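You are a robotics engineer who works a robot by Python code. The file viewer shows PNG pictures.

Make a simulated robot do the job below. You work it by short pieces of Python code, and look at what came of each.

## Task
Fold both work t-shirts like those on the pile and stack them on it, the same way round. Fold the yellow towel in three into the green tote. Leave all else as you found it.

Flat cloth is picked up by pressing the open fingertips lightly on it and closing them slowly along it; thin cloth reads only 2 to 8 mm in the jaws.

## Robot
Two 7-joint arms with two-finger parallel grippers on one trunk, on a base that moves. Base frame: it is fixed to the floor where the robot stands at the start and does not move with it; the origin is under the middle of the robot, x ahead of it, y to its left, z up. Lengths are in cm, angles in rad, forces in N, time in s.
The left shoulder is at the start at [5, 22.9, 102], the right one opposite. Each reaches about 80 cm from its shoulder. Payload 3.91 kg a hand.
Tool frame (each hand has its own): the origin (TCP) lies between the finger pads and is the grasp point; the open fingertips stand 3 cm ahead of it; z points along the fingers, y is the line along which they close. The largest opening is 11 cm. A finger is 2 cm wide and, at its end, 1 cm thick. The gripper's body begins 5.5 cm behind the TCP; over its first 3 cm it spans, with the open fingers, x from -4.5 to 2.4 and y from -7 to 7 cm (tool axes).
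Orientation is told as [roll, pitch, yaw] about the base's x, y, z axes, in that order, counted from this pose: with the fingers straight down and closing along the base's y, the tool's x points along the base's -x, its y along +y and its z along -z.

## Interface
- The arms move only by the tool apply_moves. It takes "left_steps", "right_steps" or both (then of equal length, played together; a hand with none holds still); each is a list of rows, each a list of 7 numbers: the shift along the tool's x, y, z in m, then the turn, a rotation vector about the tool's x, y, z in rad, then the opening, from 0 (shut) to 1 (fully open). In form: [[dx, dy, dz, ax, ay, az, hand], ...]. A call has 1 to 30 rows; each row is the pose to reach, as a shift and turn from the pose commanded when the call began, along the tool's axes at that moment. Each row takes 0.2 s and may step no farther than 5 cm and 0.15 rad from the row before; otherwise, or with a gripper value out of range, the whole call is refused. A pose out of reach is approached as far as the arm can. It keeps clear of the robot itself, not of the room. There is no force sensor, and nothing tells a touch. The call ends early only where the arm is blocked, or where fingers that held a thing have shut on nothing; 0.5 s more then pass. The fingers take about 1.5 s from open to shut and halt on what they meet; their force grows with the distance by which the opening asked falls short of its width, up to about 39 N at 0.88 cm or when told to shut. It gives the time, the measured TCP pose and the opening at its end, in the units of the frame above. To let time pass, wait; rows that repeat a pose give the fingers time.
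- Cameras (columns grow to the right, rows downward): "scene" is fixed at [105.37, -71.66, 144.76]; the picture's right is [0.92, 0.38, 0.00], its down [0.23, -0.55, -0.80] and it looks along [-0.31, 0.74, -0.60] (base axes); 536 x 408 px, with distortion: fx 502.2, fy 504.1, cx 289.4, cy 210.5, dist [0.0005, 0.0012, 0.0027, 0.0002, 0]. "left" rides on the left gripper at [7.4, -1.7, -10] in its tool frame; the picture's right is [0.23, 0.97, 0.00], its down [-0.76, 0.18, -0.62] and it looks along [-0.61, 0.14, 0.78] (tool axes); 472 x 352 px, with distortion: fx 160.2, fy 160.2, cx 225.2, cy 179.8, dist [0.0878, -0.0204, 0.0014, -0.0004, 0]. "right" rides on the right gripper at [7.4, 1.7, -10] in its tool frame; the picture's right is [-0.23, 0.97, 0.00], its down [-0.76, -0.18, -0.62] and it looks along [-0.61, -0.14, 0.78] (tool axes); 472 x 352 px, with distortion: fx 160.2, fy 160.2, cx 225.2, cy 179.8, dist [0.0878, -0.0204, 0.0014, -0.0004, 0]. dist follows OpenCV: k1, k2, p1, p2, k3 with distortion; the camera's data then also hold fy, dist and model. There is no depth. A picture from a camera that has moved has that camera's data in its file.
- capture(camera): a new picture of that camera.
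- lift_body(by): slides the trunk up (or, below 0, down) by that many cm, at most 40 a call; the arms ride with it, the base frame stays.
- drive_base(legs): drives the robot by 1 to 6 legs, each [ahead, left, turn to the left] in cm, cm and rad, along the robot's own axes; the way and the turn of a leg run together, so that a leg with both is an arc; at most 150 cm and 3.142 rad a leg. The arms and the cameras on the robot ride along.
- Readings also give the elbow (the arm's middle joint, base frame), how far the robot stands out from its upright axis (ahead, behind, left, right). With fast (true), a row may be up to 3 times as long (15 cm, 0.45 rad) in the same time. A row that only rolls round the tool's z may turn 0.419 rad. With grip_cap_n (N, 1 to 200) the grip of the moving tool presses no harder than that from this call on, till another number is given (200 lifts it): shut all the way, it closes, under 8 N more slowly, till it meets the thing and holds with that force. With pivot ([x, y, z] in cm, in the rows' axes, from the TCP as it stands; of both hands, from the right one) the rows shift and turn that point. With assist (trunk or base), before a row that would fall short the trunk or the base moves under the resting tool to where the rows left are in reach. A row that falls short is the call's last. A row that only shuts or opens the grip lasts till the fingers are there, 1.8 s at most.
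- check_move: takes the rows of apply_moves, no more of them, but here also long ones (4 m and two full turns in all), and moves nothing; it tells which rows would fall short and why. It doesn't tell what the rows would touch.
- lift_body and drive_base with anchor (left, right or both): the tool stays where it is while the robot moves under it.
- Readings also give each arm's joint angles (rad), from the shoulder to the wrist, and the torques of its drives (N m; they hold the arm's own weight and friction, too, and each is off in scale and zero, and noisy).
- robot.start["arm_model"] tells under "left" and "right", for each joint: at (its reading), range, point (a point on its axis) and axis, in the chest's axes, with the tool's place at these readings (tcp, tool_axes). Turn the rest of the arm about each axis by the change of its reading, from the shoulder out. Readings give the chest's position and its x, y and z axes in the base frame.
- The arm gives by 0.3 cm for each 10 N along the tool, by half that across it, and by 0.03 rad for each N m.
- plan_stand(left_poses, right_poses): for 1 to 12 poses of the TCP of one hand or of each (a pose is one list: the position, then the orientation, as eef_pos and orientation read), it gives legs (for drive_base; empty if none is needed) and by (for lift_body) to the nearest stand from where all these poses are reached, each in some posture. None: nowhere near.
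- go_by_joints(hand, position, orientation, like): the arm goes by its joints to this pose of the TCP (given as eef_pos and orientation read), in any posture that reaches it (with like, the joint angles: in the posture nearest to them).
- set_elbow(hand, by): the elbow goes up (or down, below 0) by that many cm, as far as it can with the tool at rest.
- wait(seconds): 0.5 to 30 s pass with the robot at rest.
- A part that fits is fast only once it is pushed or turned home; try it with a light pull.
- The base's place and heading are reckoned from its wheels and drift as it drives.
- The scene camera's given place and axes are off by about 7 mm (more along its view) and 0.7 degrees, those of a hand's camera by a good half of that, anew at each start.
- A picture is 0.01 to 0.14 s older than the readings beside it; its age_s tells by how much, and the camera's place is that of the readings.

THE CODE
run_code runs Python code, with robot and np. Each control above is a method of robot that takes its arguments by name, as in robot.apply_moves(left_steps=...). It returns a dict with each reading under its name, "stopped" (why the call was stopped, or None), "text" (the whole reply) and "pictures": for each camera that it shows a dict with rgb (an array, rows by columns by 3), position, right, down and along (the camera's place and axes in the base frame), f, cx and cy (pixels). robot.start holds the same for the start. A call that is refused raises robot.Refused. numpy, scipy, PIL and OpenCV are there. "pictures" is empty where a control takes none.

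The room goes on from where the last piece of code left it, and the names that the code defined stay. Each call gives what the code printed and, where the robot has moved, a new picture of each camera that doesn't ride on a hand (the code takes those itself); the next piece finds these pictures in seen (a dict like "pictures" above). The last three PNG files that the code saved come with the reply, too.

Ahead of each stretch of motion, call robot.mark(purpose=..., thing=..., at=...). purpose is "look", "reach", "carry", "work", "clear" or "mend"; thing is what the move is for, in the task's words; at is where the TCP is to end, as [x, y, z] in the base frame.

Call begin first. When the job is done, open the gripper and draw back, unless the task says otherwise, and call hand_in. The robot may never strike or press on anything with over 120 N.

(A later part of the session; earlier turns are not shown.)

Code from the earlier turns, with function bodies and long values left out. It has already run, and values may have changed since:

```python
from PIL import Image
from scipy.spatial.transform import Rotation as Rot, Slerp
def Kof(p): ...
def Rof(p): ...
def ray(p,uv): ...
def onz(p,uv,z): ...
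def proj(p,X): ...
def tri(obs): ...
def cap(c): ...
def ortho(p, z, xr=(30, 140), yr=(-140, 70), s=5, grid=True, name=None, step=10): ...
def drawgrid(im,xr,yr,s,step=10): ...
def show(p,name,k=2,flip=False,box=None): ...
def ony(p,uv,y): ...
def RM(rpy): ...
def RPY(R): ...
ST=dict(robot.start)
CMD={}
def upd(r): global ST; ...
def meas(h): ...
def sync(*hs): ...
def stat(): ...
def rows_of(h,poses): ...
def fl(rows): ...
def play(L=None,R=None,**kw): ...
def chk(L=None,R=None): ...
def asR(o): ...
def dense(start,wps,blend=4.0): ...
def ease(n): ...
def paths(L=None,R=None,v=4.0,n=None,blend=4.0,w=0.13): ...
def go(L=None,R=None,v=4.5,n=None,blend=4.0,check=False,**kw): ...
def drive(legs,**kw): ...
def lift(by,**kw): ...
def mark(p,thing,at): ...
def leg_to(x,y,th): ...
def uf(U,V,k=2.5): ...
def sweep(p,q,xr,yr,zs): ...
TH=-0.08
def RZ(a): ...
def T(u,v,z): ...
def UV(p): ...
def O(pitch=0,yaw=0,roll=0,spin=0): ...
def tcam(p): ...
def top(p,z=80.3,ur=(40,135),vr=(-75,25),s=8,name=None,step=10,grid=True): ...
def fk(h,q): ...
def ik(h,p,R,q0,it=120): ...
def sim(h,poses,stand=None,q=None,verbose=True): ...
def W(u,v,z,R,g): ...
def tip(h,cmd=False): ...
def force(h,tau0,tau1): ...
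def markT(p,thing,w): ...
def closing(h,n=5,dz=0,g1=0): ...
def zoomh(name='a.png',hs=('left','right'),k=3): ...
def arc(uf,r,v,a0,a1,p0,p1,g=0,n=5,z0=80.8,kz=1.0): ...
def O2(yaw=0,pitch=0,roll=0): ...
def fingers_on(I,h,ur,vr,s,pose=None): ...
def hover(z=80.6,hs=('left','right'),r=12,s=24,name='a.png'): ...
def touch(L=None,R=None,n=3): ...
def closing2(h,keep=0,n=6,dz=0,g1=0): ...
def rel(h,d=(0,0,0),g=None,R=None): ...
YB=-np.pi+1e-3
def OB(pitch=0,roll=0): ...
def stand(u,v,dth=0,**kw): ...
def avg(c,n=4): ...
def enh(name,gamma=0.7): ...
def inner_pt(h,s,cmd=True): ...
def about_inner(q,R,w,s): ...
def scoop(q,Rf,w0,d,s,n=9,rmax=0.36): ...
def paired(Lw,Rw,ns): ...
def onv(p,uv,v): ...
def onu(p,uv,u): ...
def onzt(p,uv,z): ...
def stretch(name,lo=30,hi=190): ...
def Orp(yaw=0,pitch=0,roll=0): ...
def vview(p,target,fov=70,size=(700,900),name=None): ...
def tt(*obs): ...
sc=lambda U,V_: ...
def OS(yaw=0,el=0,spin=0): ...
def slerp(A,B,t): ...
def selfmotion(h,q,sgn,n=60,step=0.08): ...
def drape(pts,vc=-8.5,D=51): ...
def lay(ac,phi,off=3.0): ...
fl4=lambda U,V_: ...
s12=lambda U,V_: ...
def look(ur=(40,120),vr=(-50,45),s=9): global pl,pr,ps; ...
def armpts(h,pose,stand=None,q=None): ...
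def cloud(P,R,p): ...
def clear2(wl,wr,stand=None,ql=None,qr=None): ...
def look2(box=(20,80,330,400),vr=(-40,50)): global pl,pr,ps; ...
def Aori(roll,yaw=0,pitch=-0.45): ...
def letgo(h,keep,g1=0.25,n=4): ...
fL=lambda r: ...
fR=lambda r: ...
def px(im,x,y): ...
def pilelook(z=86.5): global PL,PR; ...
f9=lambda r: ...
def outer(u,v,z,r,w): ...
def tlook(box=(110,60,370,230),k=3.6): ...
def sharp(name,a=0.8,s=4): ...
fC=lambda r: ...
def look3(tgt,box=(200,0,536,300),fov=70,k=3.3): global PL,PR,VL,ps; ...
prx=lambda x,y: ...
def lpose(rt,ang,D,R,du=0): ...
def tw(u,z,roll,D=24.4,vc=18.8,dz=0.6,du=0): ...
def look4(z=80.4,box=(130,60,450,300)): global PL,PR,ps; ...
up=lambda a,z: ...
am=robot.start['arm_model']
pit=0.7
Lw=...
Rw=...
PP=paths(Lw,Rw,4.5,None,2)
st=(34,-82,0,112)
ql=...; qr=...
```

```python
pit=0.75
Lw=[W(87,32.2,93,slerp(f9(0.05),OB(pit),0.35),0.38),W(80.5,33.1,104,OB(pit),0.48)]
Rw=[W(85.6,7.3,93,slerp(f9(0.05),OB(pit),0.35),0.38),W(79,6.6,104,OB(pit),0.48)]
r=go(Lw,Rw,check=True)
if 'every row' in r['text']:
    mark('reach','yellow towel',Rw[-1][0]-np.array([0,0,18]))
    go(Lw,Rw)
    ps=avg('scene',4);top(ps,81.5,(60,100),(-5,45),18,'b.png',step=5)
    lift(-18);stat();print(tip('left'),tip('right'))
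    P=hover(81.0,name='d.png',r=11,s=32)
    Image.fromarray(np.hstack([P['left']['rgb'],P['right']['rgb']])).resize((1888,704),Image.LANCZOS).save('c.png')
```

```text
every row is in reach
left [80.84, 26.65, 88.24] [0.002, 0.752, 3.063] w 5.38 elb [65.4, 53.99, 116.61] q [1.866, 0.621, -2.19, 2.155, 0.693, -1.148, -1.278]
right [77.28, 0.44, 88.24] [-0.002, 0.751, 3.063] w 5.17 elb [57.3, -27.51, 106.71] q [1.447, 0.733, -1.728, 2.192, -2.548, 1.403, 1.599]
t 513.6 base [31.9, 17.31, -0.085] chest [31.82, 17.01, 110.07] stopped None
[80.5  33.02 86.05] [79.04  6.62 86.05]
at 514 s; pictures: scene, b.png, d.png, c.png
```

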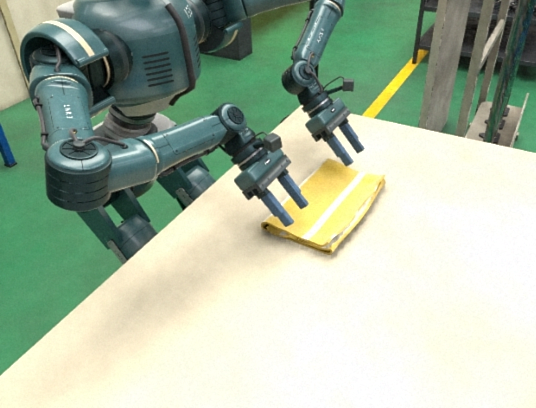

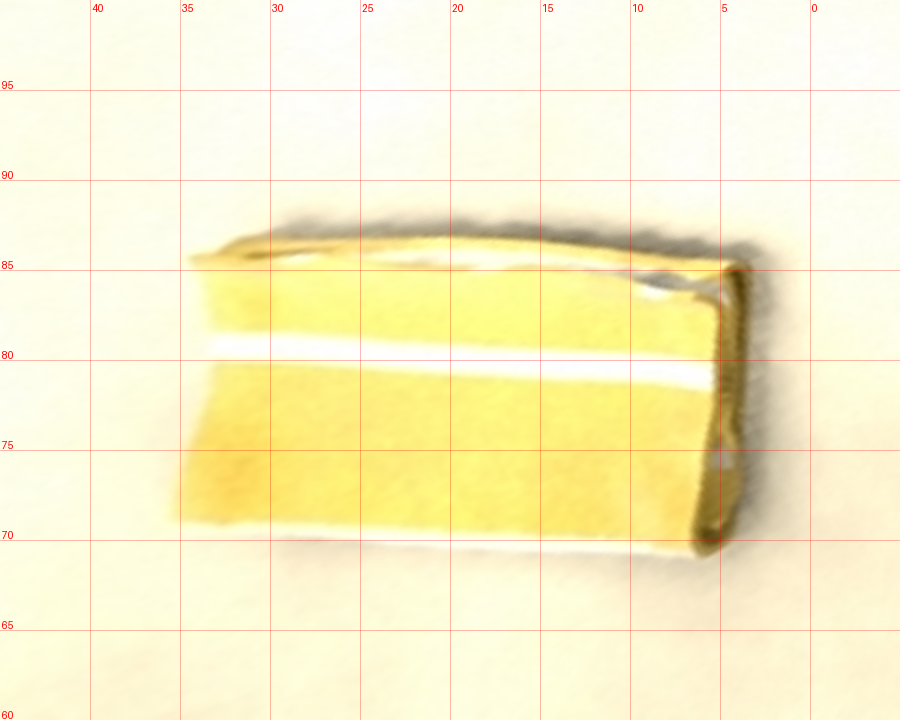

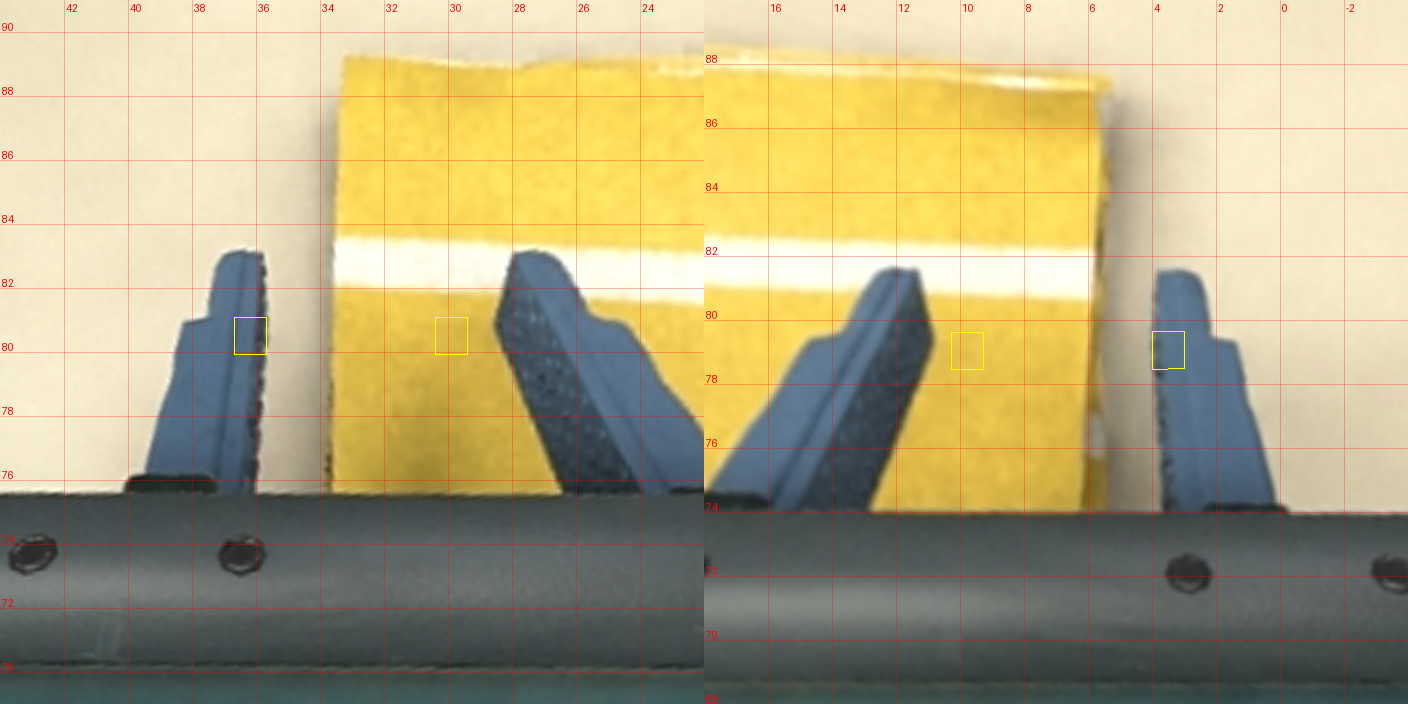

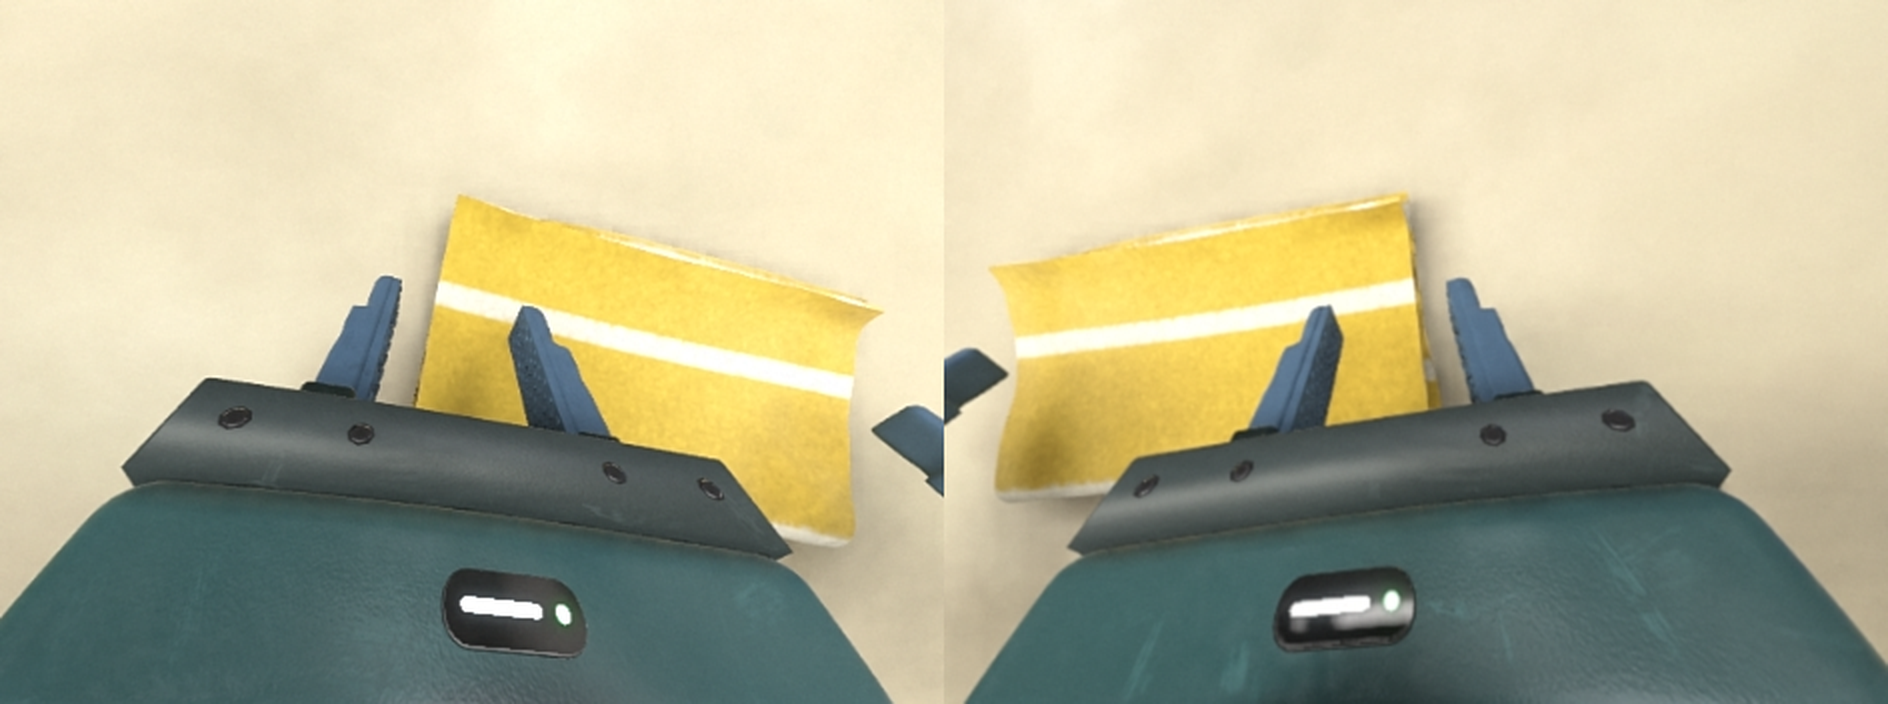

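```python
fb=lambda r:O2(YB,pit,r)
w0=5.3;d=1.0
qL=T(81.0,29.9,81.65);qR=T(79.4,9.3,81.35)
r0=np.arcsin(d/(w0+1))
aL=about_inner(qL,fb(r0),w0,+1);aR=about_inner(qR,fb(-r0),w0,-1)
print(UV(aL[1][:,1]*10),UV(aR[1][:,1]*10))
SL=scoop(qL,fb,w0,d,+1,n=8);SR=scoop(qR,fb,w0,d,-1,n=8)
r=chk(L=[up(aL,1.8),aL]+SL,R=[up(aR,1.8),aR]+SR)
clear2(SL[-1],SR[-1])
if 'every row' in r['text']:
    mark('reach','yellow towel',aR[0])
    t0={h:ST[h+'_joint torques'] for h in('left','right')}
    go([up(aL,1.8),aL],[up(aR,1.8),aR],n=5,blend=1)
    for h in('left','right'): print(h,tip(h,True),tip(h),force(h,t0[h],ST[h+'_joint torques']).round(1))
    P=hover(80.8,name='d.png',r=8,s=44)
    ps=avg('scene',4);show(ps,'a.png',5,box=(220,110,420,280))
```

```text
[ 0.  -9.9  1.6] [ 0.  -9.9 -1.6]
every row is in reach
err 0.0 0.0 clear 11.2 Lq [ 1.64  0.73 -2.13  2.09  0.38 -0.88 -1.04] Lelb [ 59.7  61.7 110.6] Rq [ 1.24  0.83 -1.7   2.14 -2.76  1.03  1.8 ] Relb [ 56.4 -25.  102.6]
left [81.   32.52 81.23] [81.   32.55 81.63] [1.6 0.2 7.2]
right [79.4   6.68 80.93] [79.37  6.66 81.12] [4.4 3.4 1. ]
at 515 s; pictures: scene, d.png, a.png
```

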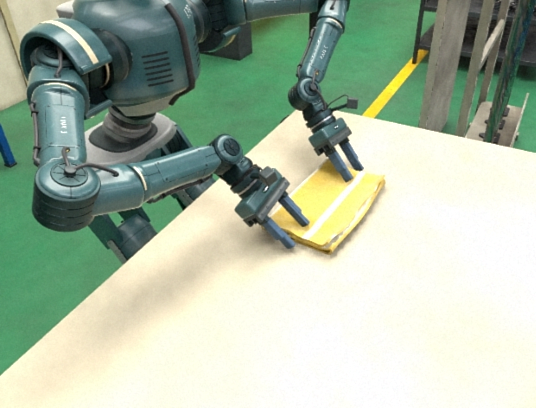

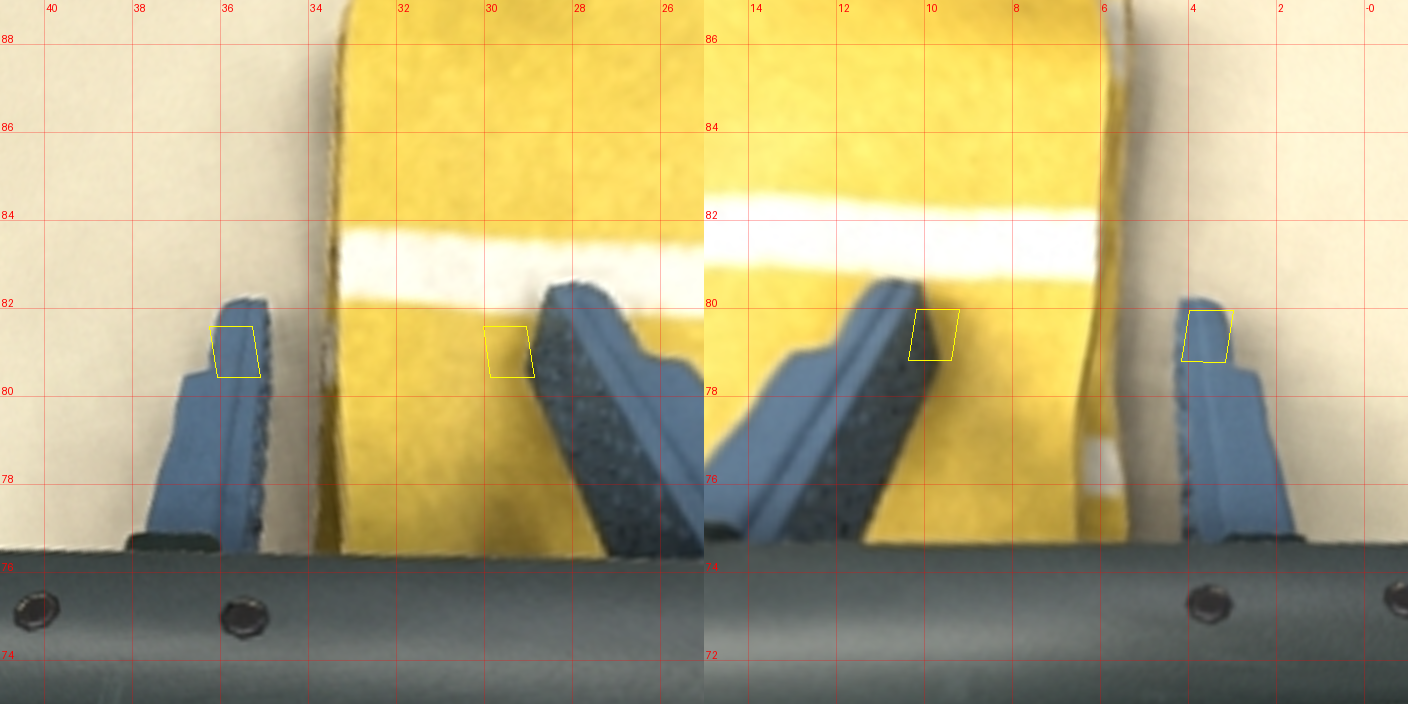

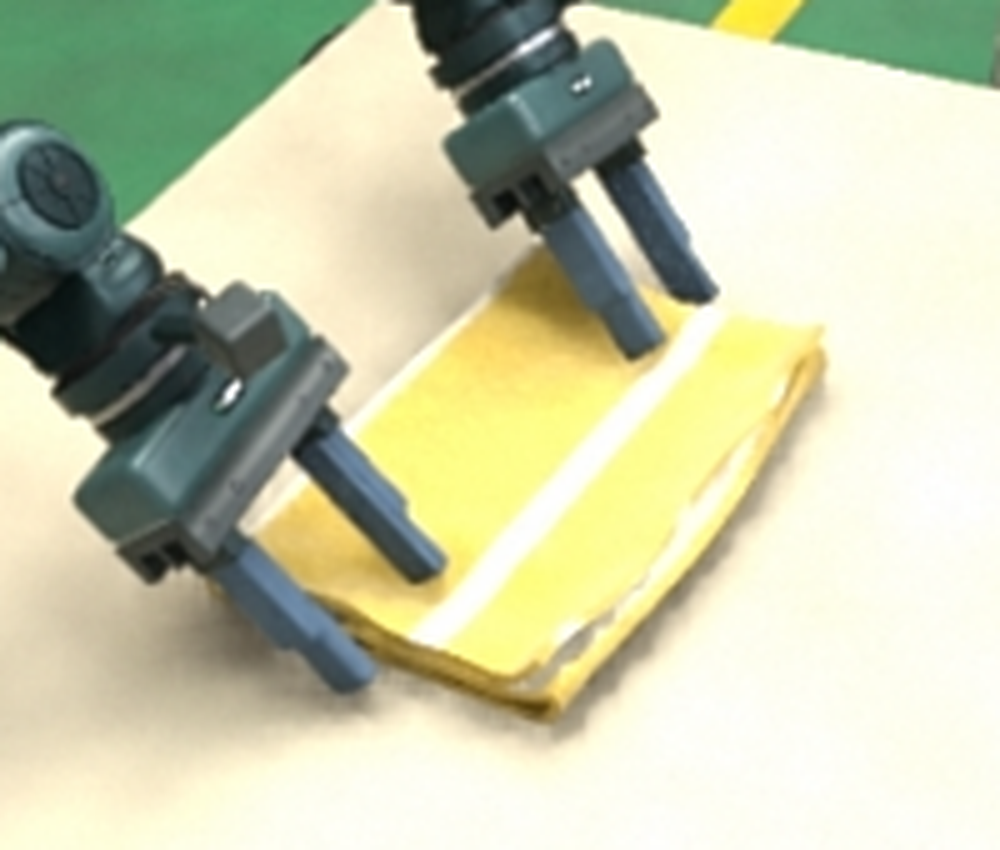

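```python
d=0.9
qL=T(81.0,29.9,81.55);qR=T(79.4,9.3,81.1)
SL=scoop(qL,fb,w0,d,+1,n=8,rmax=0.3);SR=scoop(qR,fb,w0,d,-1,n=8,rmax=0.3)
mark('reach','yellow towel',SR[-1][0])
play(L=SL,R=SR);stat()
print(tip('left'),tip('right'))
ps=avg('scene',4);show(ps,'a.png',5,box=(220,110,420,280))
PL=avg('left',2);PR=avg('right',2)
Image.fromarray(np.hstack([PL['rgb'],PR['rgb']])).resize((1888,704),Image.LANCZOS).save('c.png')
```

```text
left [81.2, 24.53, 83.7] [0.403, 0.717, -2.946] w 1.33 elb [65.0, 56.01, 110.81] q [1.646, 0.702, -2.131, 2.093, 0.415, -0.944, -1.072]
right [77.74, 2.07, 83.28] [-0.403, 0.713, 2.789] w 1.14 elb [54.9, -28.79, 102.71] q [1.258, 0.799, -1.71, 2.133, -2.751, 1.093, 1.778]
t 517.2 base [31.9, 17.31, -0.085] chest [31.77, 17.01, 110.01] stopped None
[81.05 30.3  81.62] [79.38  8.92 81.19]
at 517 s; pictures: scene, a.png, c.png
```

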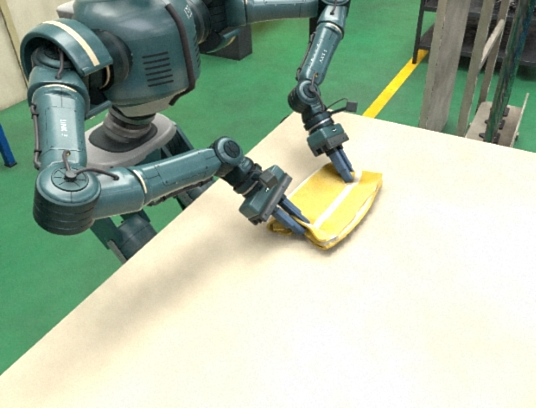

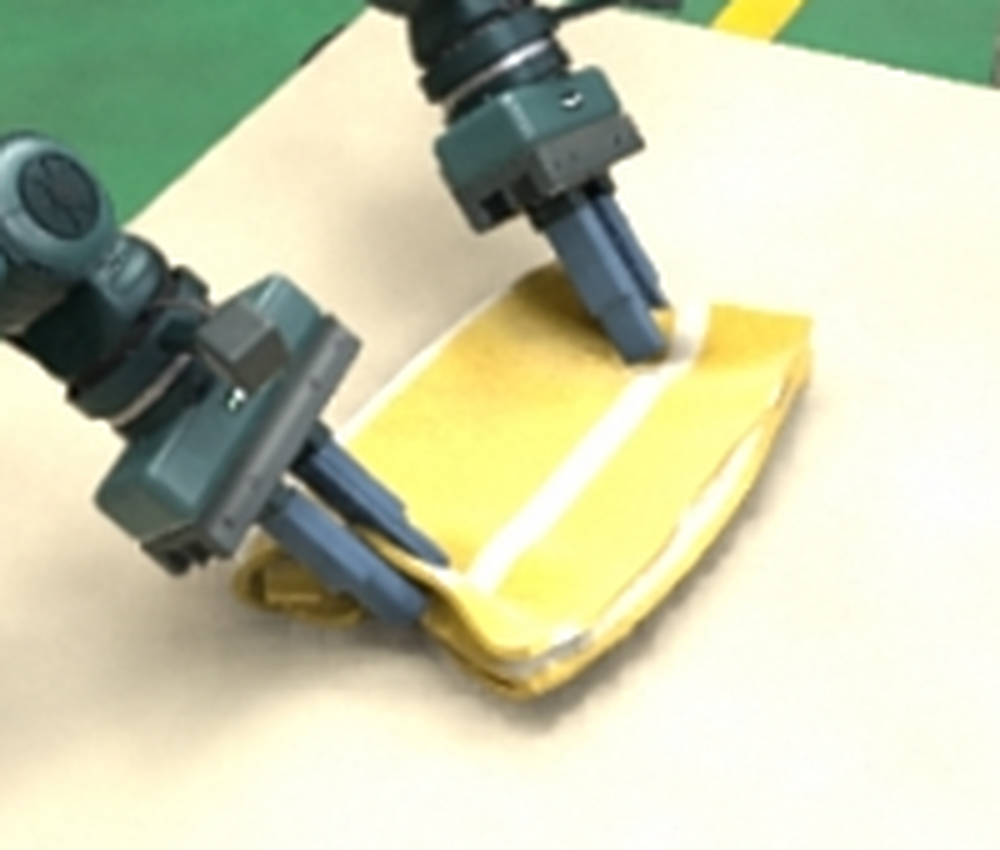

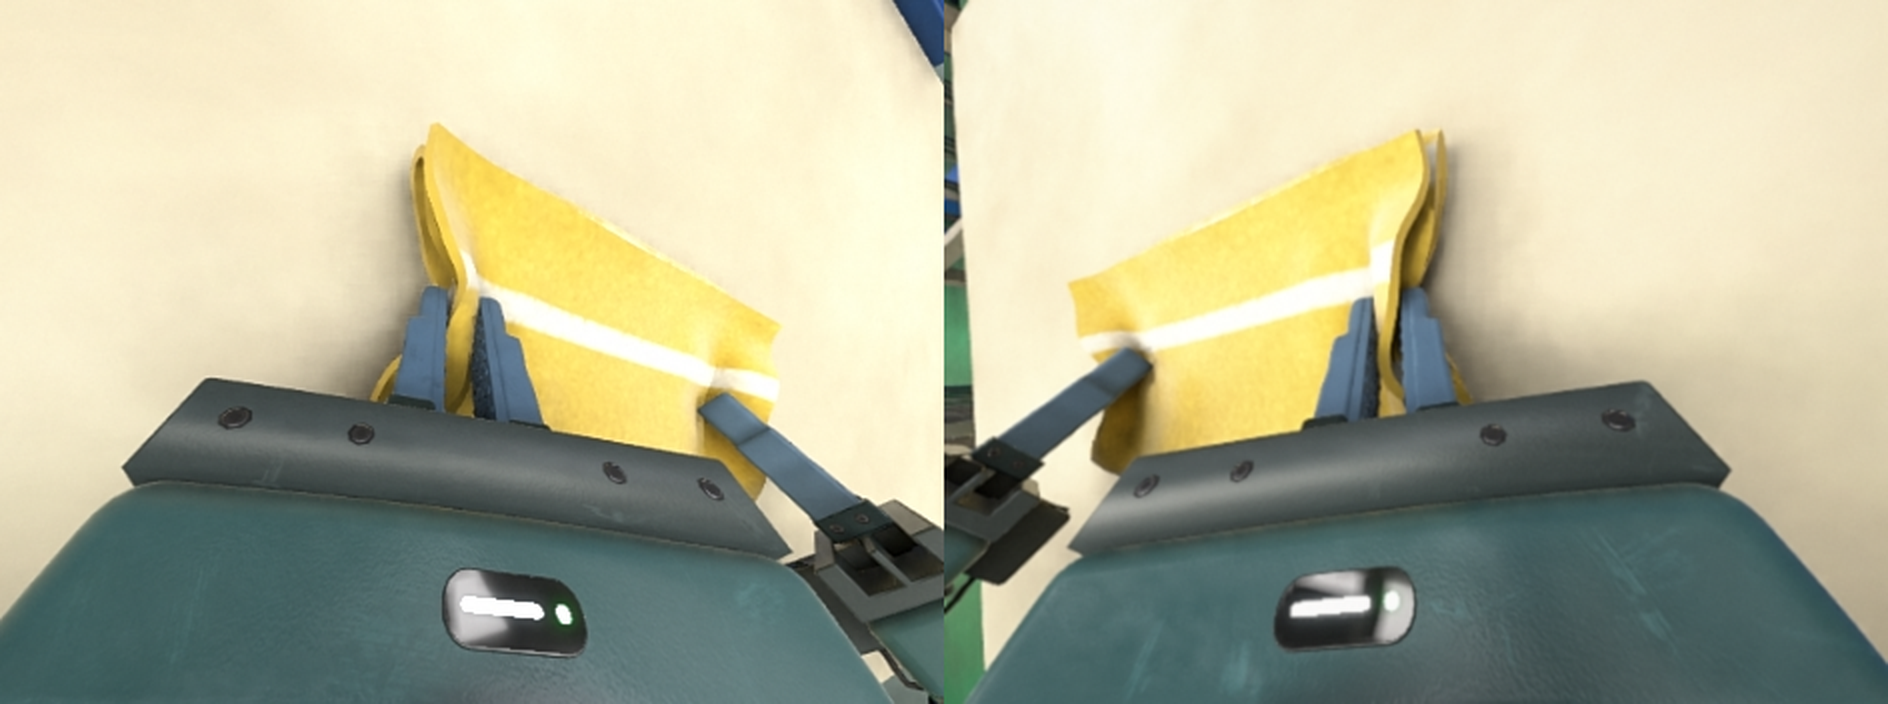

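```python
G0={h:CMD[h] for h in('left','right')}
c0=(G0['left'][0]+3*G0['left'][1][:,2]+G0['right'][0]+3*G0['right'][1][:,2])/2
print(UV(c0))
def both(u,v,z,a=0.07,spread=0,tilt=0):
    Rr=RZ(a)@RZ(TH)@Rot.from_euler('y',-tilt).as_matrix()@RZ(-TH);out=[]
    for h,s in(('left',1),('right',-1)):
        p,R,g=G0[h];out.append((T(u,v,z)+Rr@(p-c0)+T(0,s*spread/2,0),Rr@R,g))
    return out
A=both(80.3,19.6,85,0.01);B=both(83,19.6,97,0.07)
r=go([A[0],B[0]],[A[1],B[1]],check=True,v=3)
if 'every row' in r['text']:
    markT('carry','yellow towel',B[1])
    go([A[0],B[0]],[A[1],B[1]],v=3);stat();print(tip('left'),tip('right'))
    ps=avg('scene',4);show(ps,'a.png',5,box=(220,40,440,260))
    PL=avg('left',2);PR=avg('right',2)
    Image.fromarray(np.hstack([PL['rgb'],PR['rgb']])).resize((1888,704),Image.LANCZOS).save('c.png')
```

```text
[80.2 19.6 81.2]
every row is in reach
left [83.18, 24.16, 99.27] [0.396, 0.709, -2.887] w 1.27 elb [62.59, 56.38, 120.28] q [2.042, 0.714, -2.014, 2.112, 0.998, -1.009, -1.312]
right [81.35, 1.59, 98.85] [-0.4, 0.709, 2.859] w 0.65 elb [55.5, -29.51, 110.89] q [1.609, 0.827, -1.538, 2.105, -2.182, 1.141, 1.464]
t 519.2 base [31.9, 17.31, -0.085] chest [31.84, 17.01, 109.91] stopped None
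[83.07 30.23 97.17] [82.96  8.87 96.75]
at 520 s; pictures: scene, a.png, c.png
```

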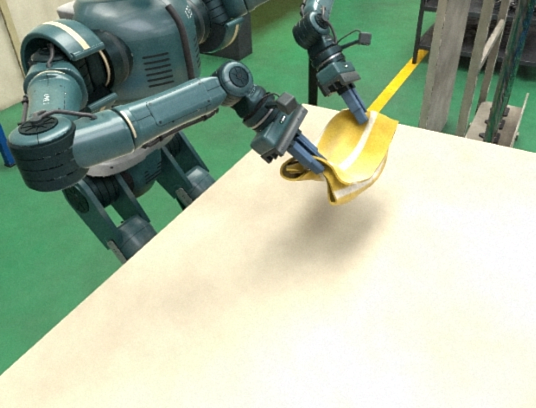

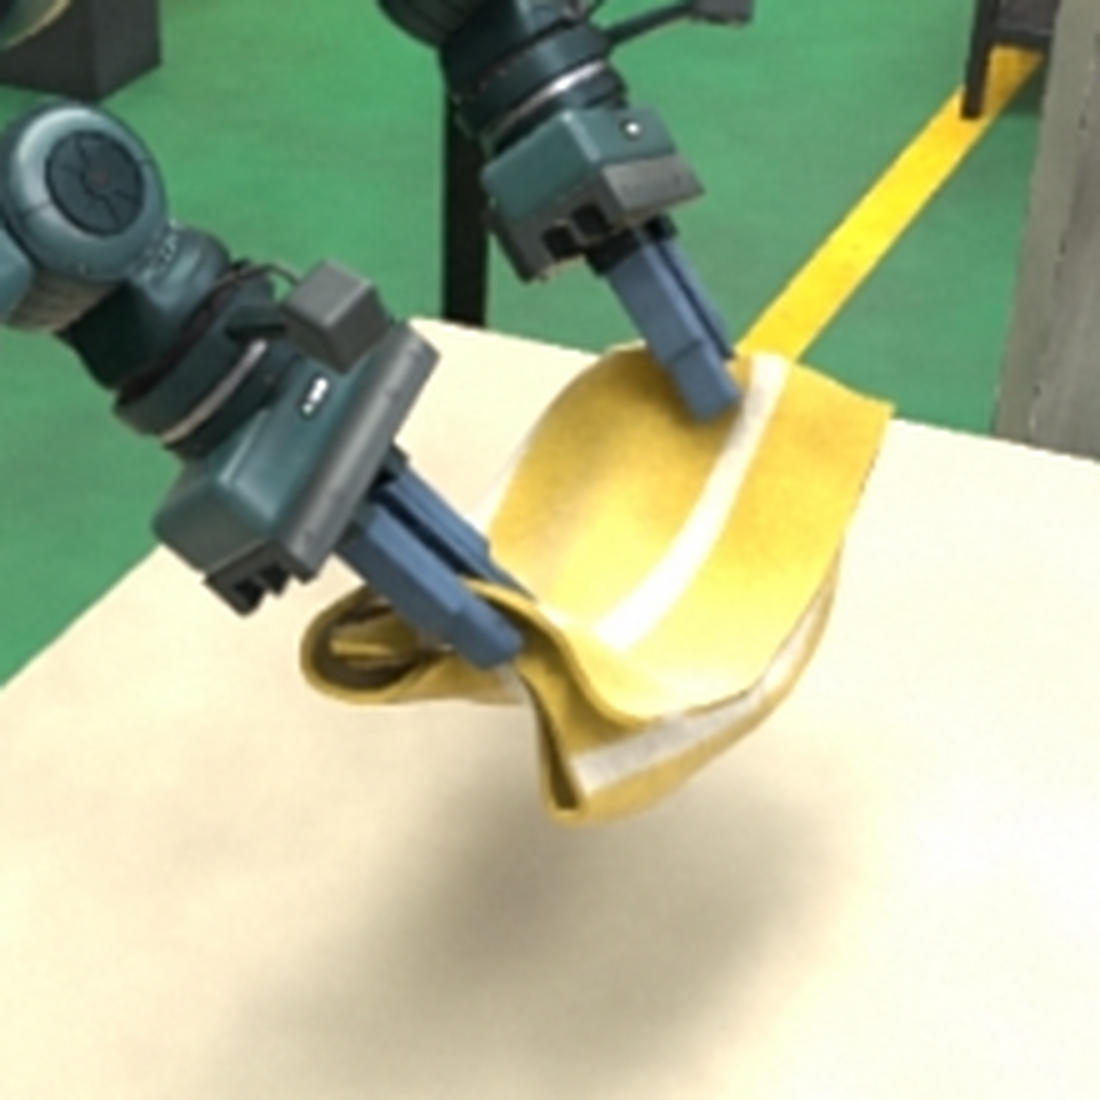

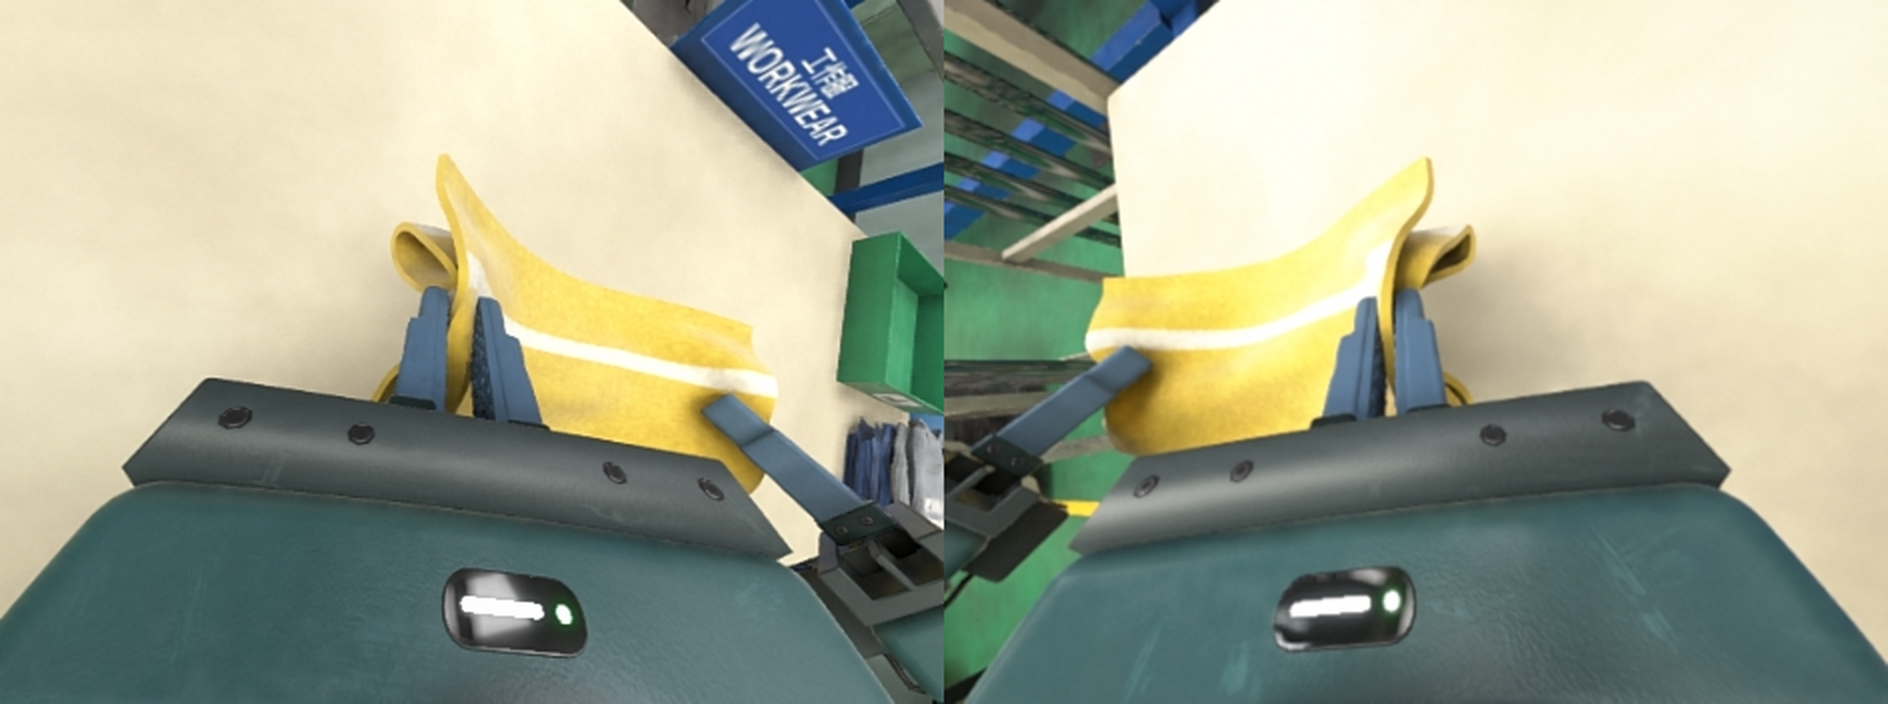

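```python
PR=avg('right',6);PL=avg('left',6);ps=avg('scene',8)
a=Image.fromarray(PR['rgb']).crop((185,65,305,225)).resize((720,960),Image.LANCZOS)
b=Image.fromarray(PL['rgb']).crop((165,65,285,225)).resize((720,960),Image.LANCZOS)
Image.fromarray(np.hstack([np.array(b),np.array(a)])).save('c.png')
show(ps,'a.png',12,box=(270,140,370,215))
for pxy in[(334,204),(292,180),(322,180)]:
    print(pxy,[onv(ps,pxy,v) for v in (6,8,12,20)])
```

```text
(334, 204) [array([84.6,  6. , 91.2]), array([83.8,  8. , 89.7]), array([82.3, 12. , 86.6]), array([79.3, 20. , 80.4])]
(292, 180) [array([76.1,  6. , 93.9]), array([75.1,  8. , 92.4]), array([73. , 12. , 89.4]), array([69. , 20. , 83.5])]
(322, 180) [array([82. ,  6. , 95.6]), array([81.2,  8. , 94.2]), array([79.5, 12. , 91.4]), array([76.2, 20. , 85.7])]
at 520 s; pictures: c.png, a.png
```

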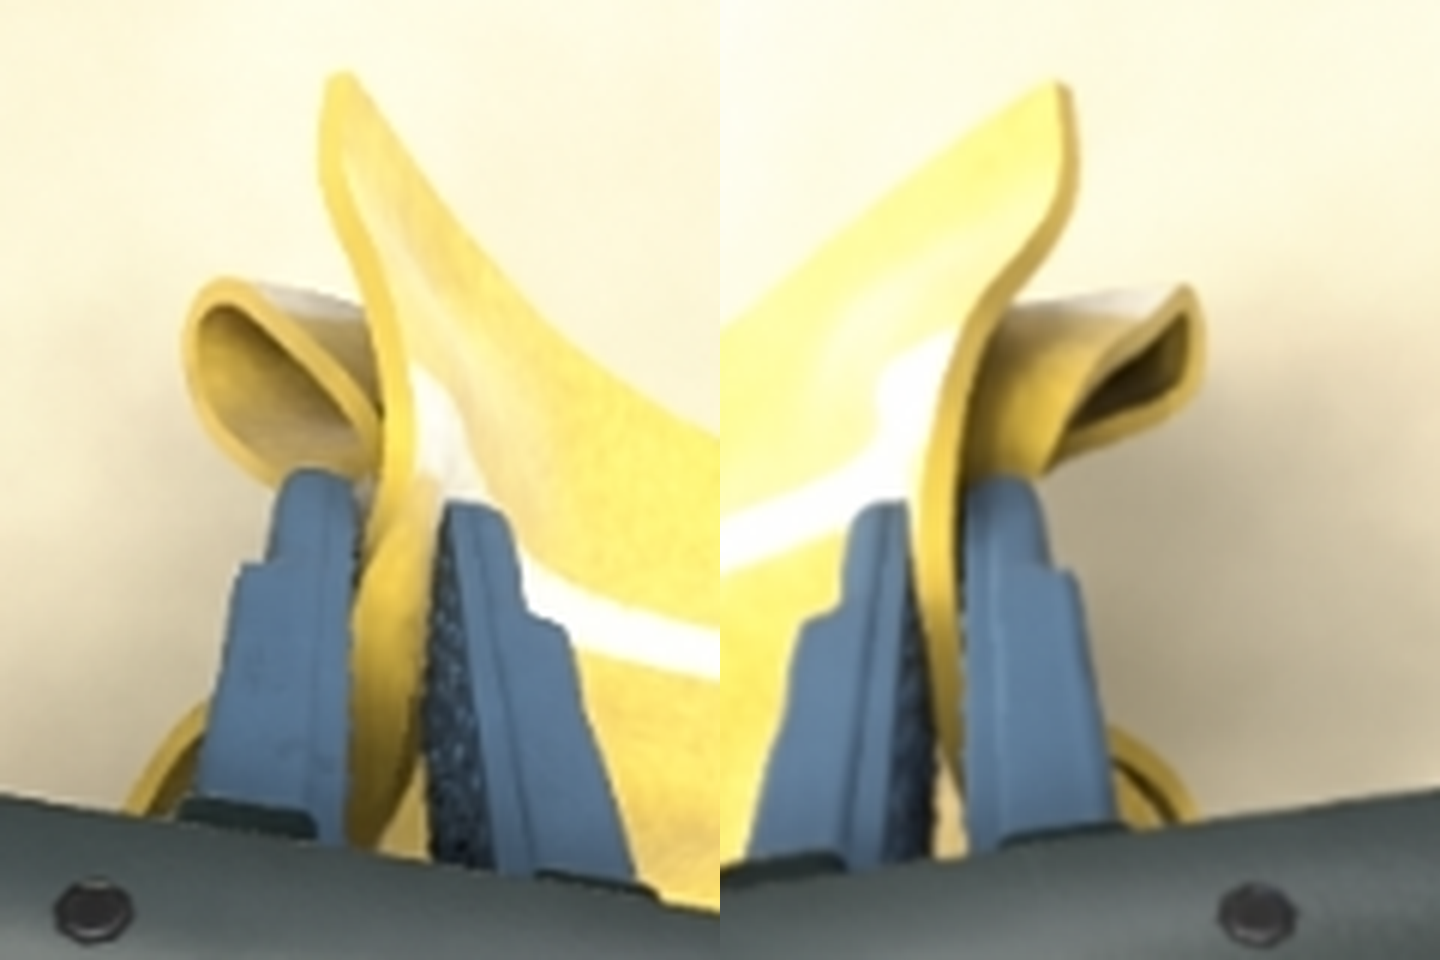

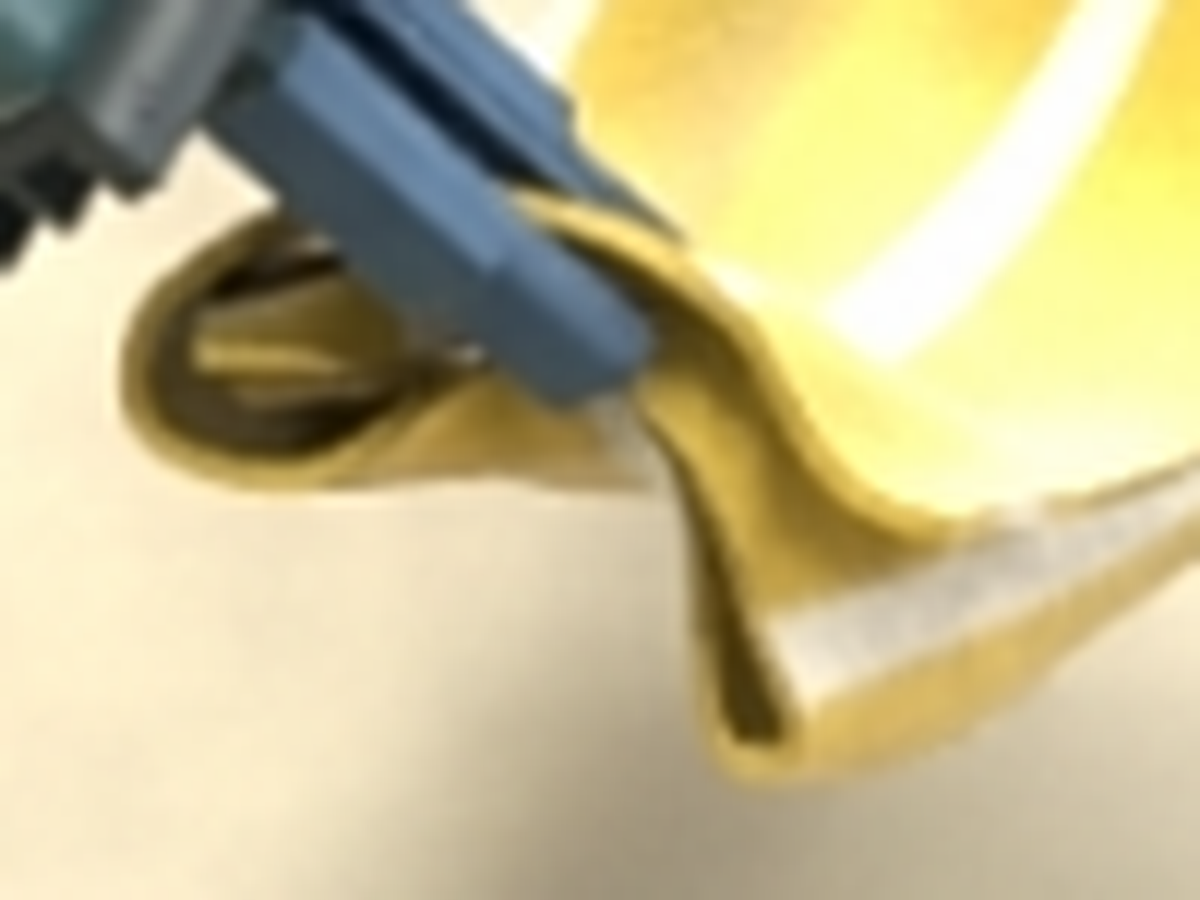

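```python
Image.fromarray(PL['rgb']).crop((392,100,472,270)).resize((640,1360),Image.LANCZOS).save('c.png')
for nm,b,t in[('far',(853/2,238/2),(899/2,233/2)),('near',(839/2,381/2),(884/2,391/2))]:
    B_=onzt(PL,b,80);print(nm,B_,onv(PL,t,B_[1]),onu(PL,t,B_[0]))
```

```text
far [134.9 -67.7  80. ] [133.7 -67.7  86.1] [134.9 -70.   85.6]
near [102.3 -68.6  80. ] [100.6 -68.6  85.8] [102.3 -76.7  83.9]
at 520 s; pictures: c.png
```

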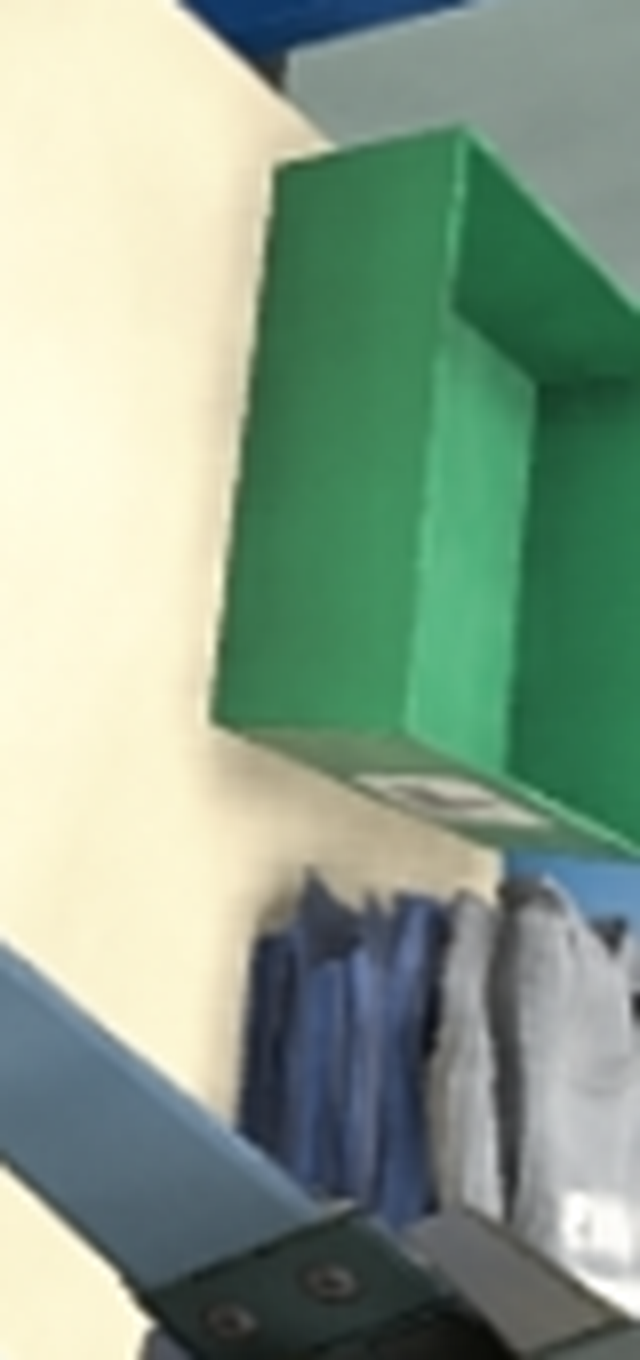

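```python
B=both(88,19.6,102,0.07)
r=go([B[0]],[B[1]],check=True,v=3)
if 'every row' in r['text']:
    mark('carry','yellow towel',B[1][0]+T(4.1,-101.7,0))
    go([B[0]],[B[1]],v=3)
    print(ST['left_gripper_width'],ST['right_gripper_width'])
    Gr={h:CMD[h] for h in('left','right')}
    stand(34.5,-82.3);stat();print(tip('left'),tip('right'),tip('left',True),tip('right',True))
    PL=avg('left',4);PR=avg('right',4)
    Image.fromarray(np.hstack([PL['rgb'],PR['rgb']])).resize((1888,704),Image.LANCZOS).save('c.png')
    Image.fromarray(np.hstack([top(PL,86,(85,140),(-110,-55),14,step=5),top(PR,86,(85,140),(-110,-55),14,step=5)])).save('a.png')
```

```text
every row is in reach
1.27 0.65
left [83.91, -79.15, 104.18] [0.396, 0.707, -2.883] w 1.27 elb [58.43, -48.0, 121.9] q [2.086, 0.66, -1.96, 1.887, 1.21, -0.969, -1.545]
right [82.11, -101.7, 103.8] [-0.401, 0.707, 2.862] w 0.65 elb [53.12, -130.7, 112.8] q [1.682, 0.745, -1.477, 1.88, -2.019, 1.145, 1.288]
t 529.7 base [27.08, -86.32, -0.08] chest [27.58, -86.13, 109.91] stopped None
[ 92.05 -72.69 102.08] [ 91.97 -94.02 101.7 ] [ 92.05 -72.69 102.08] [ 91.97 -94.02 101.7 ]
at 530 s; pictures: scene, c.png, a.png
```

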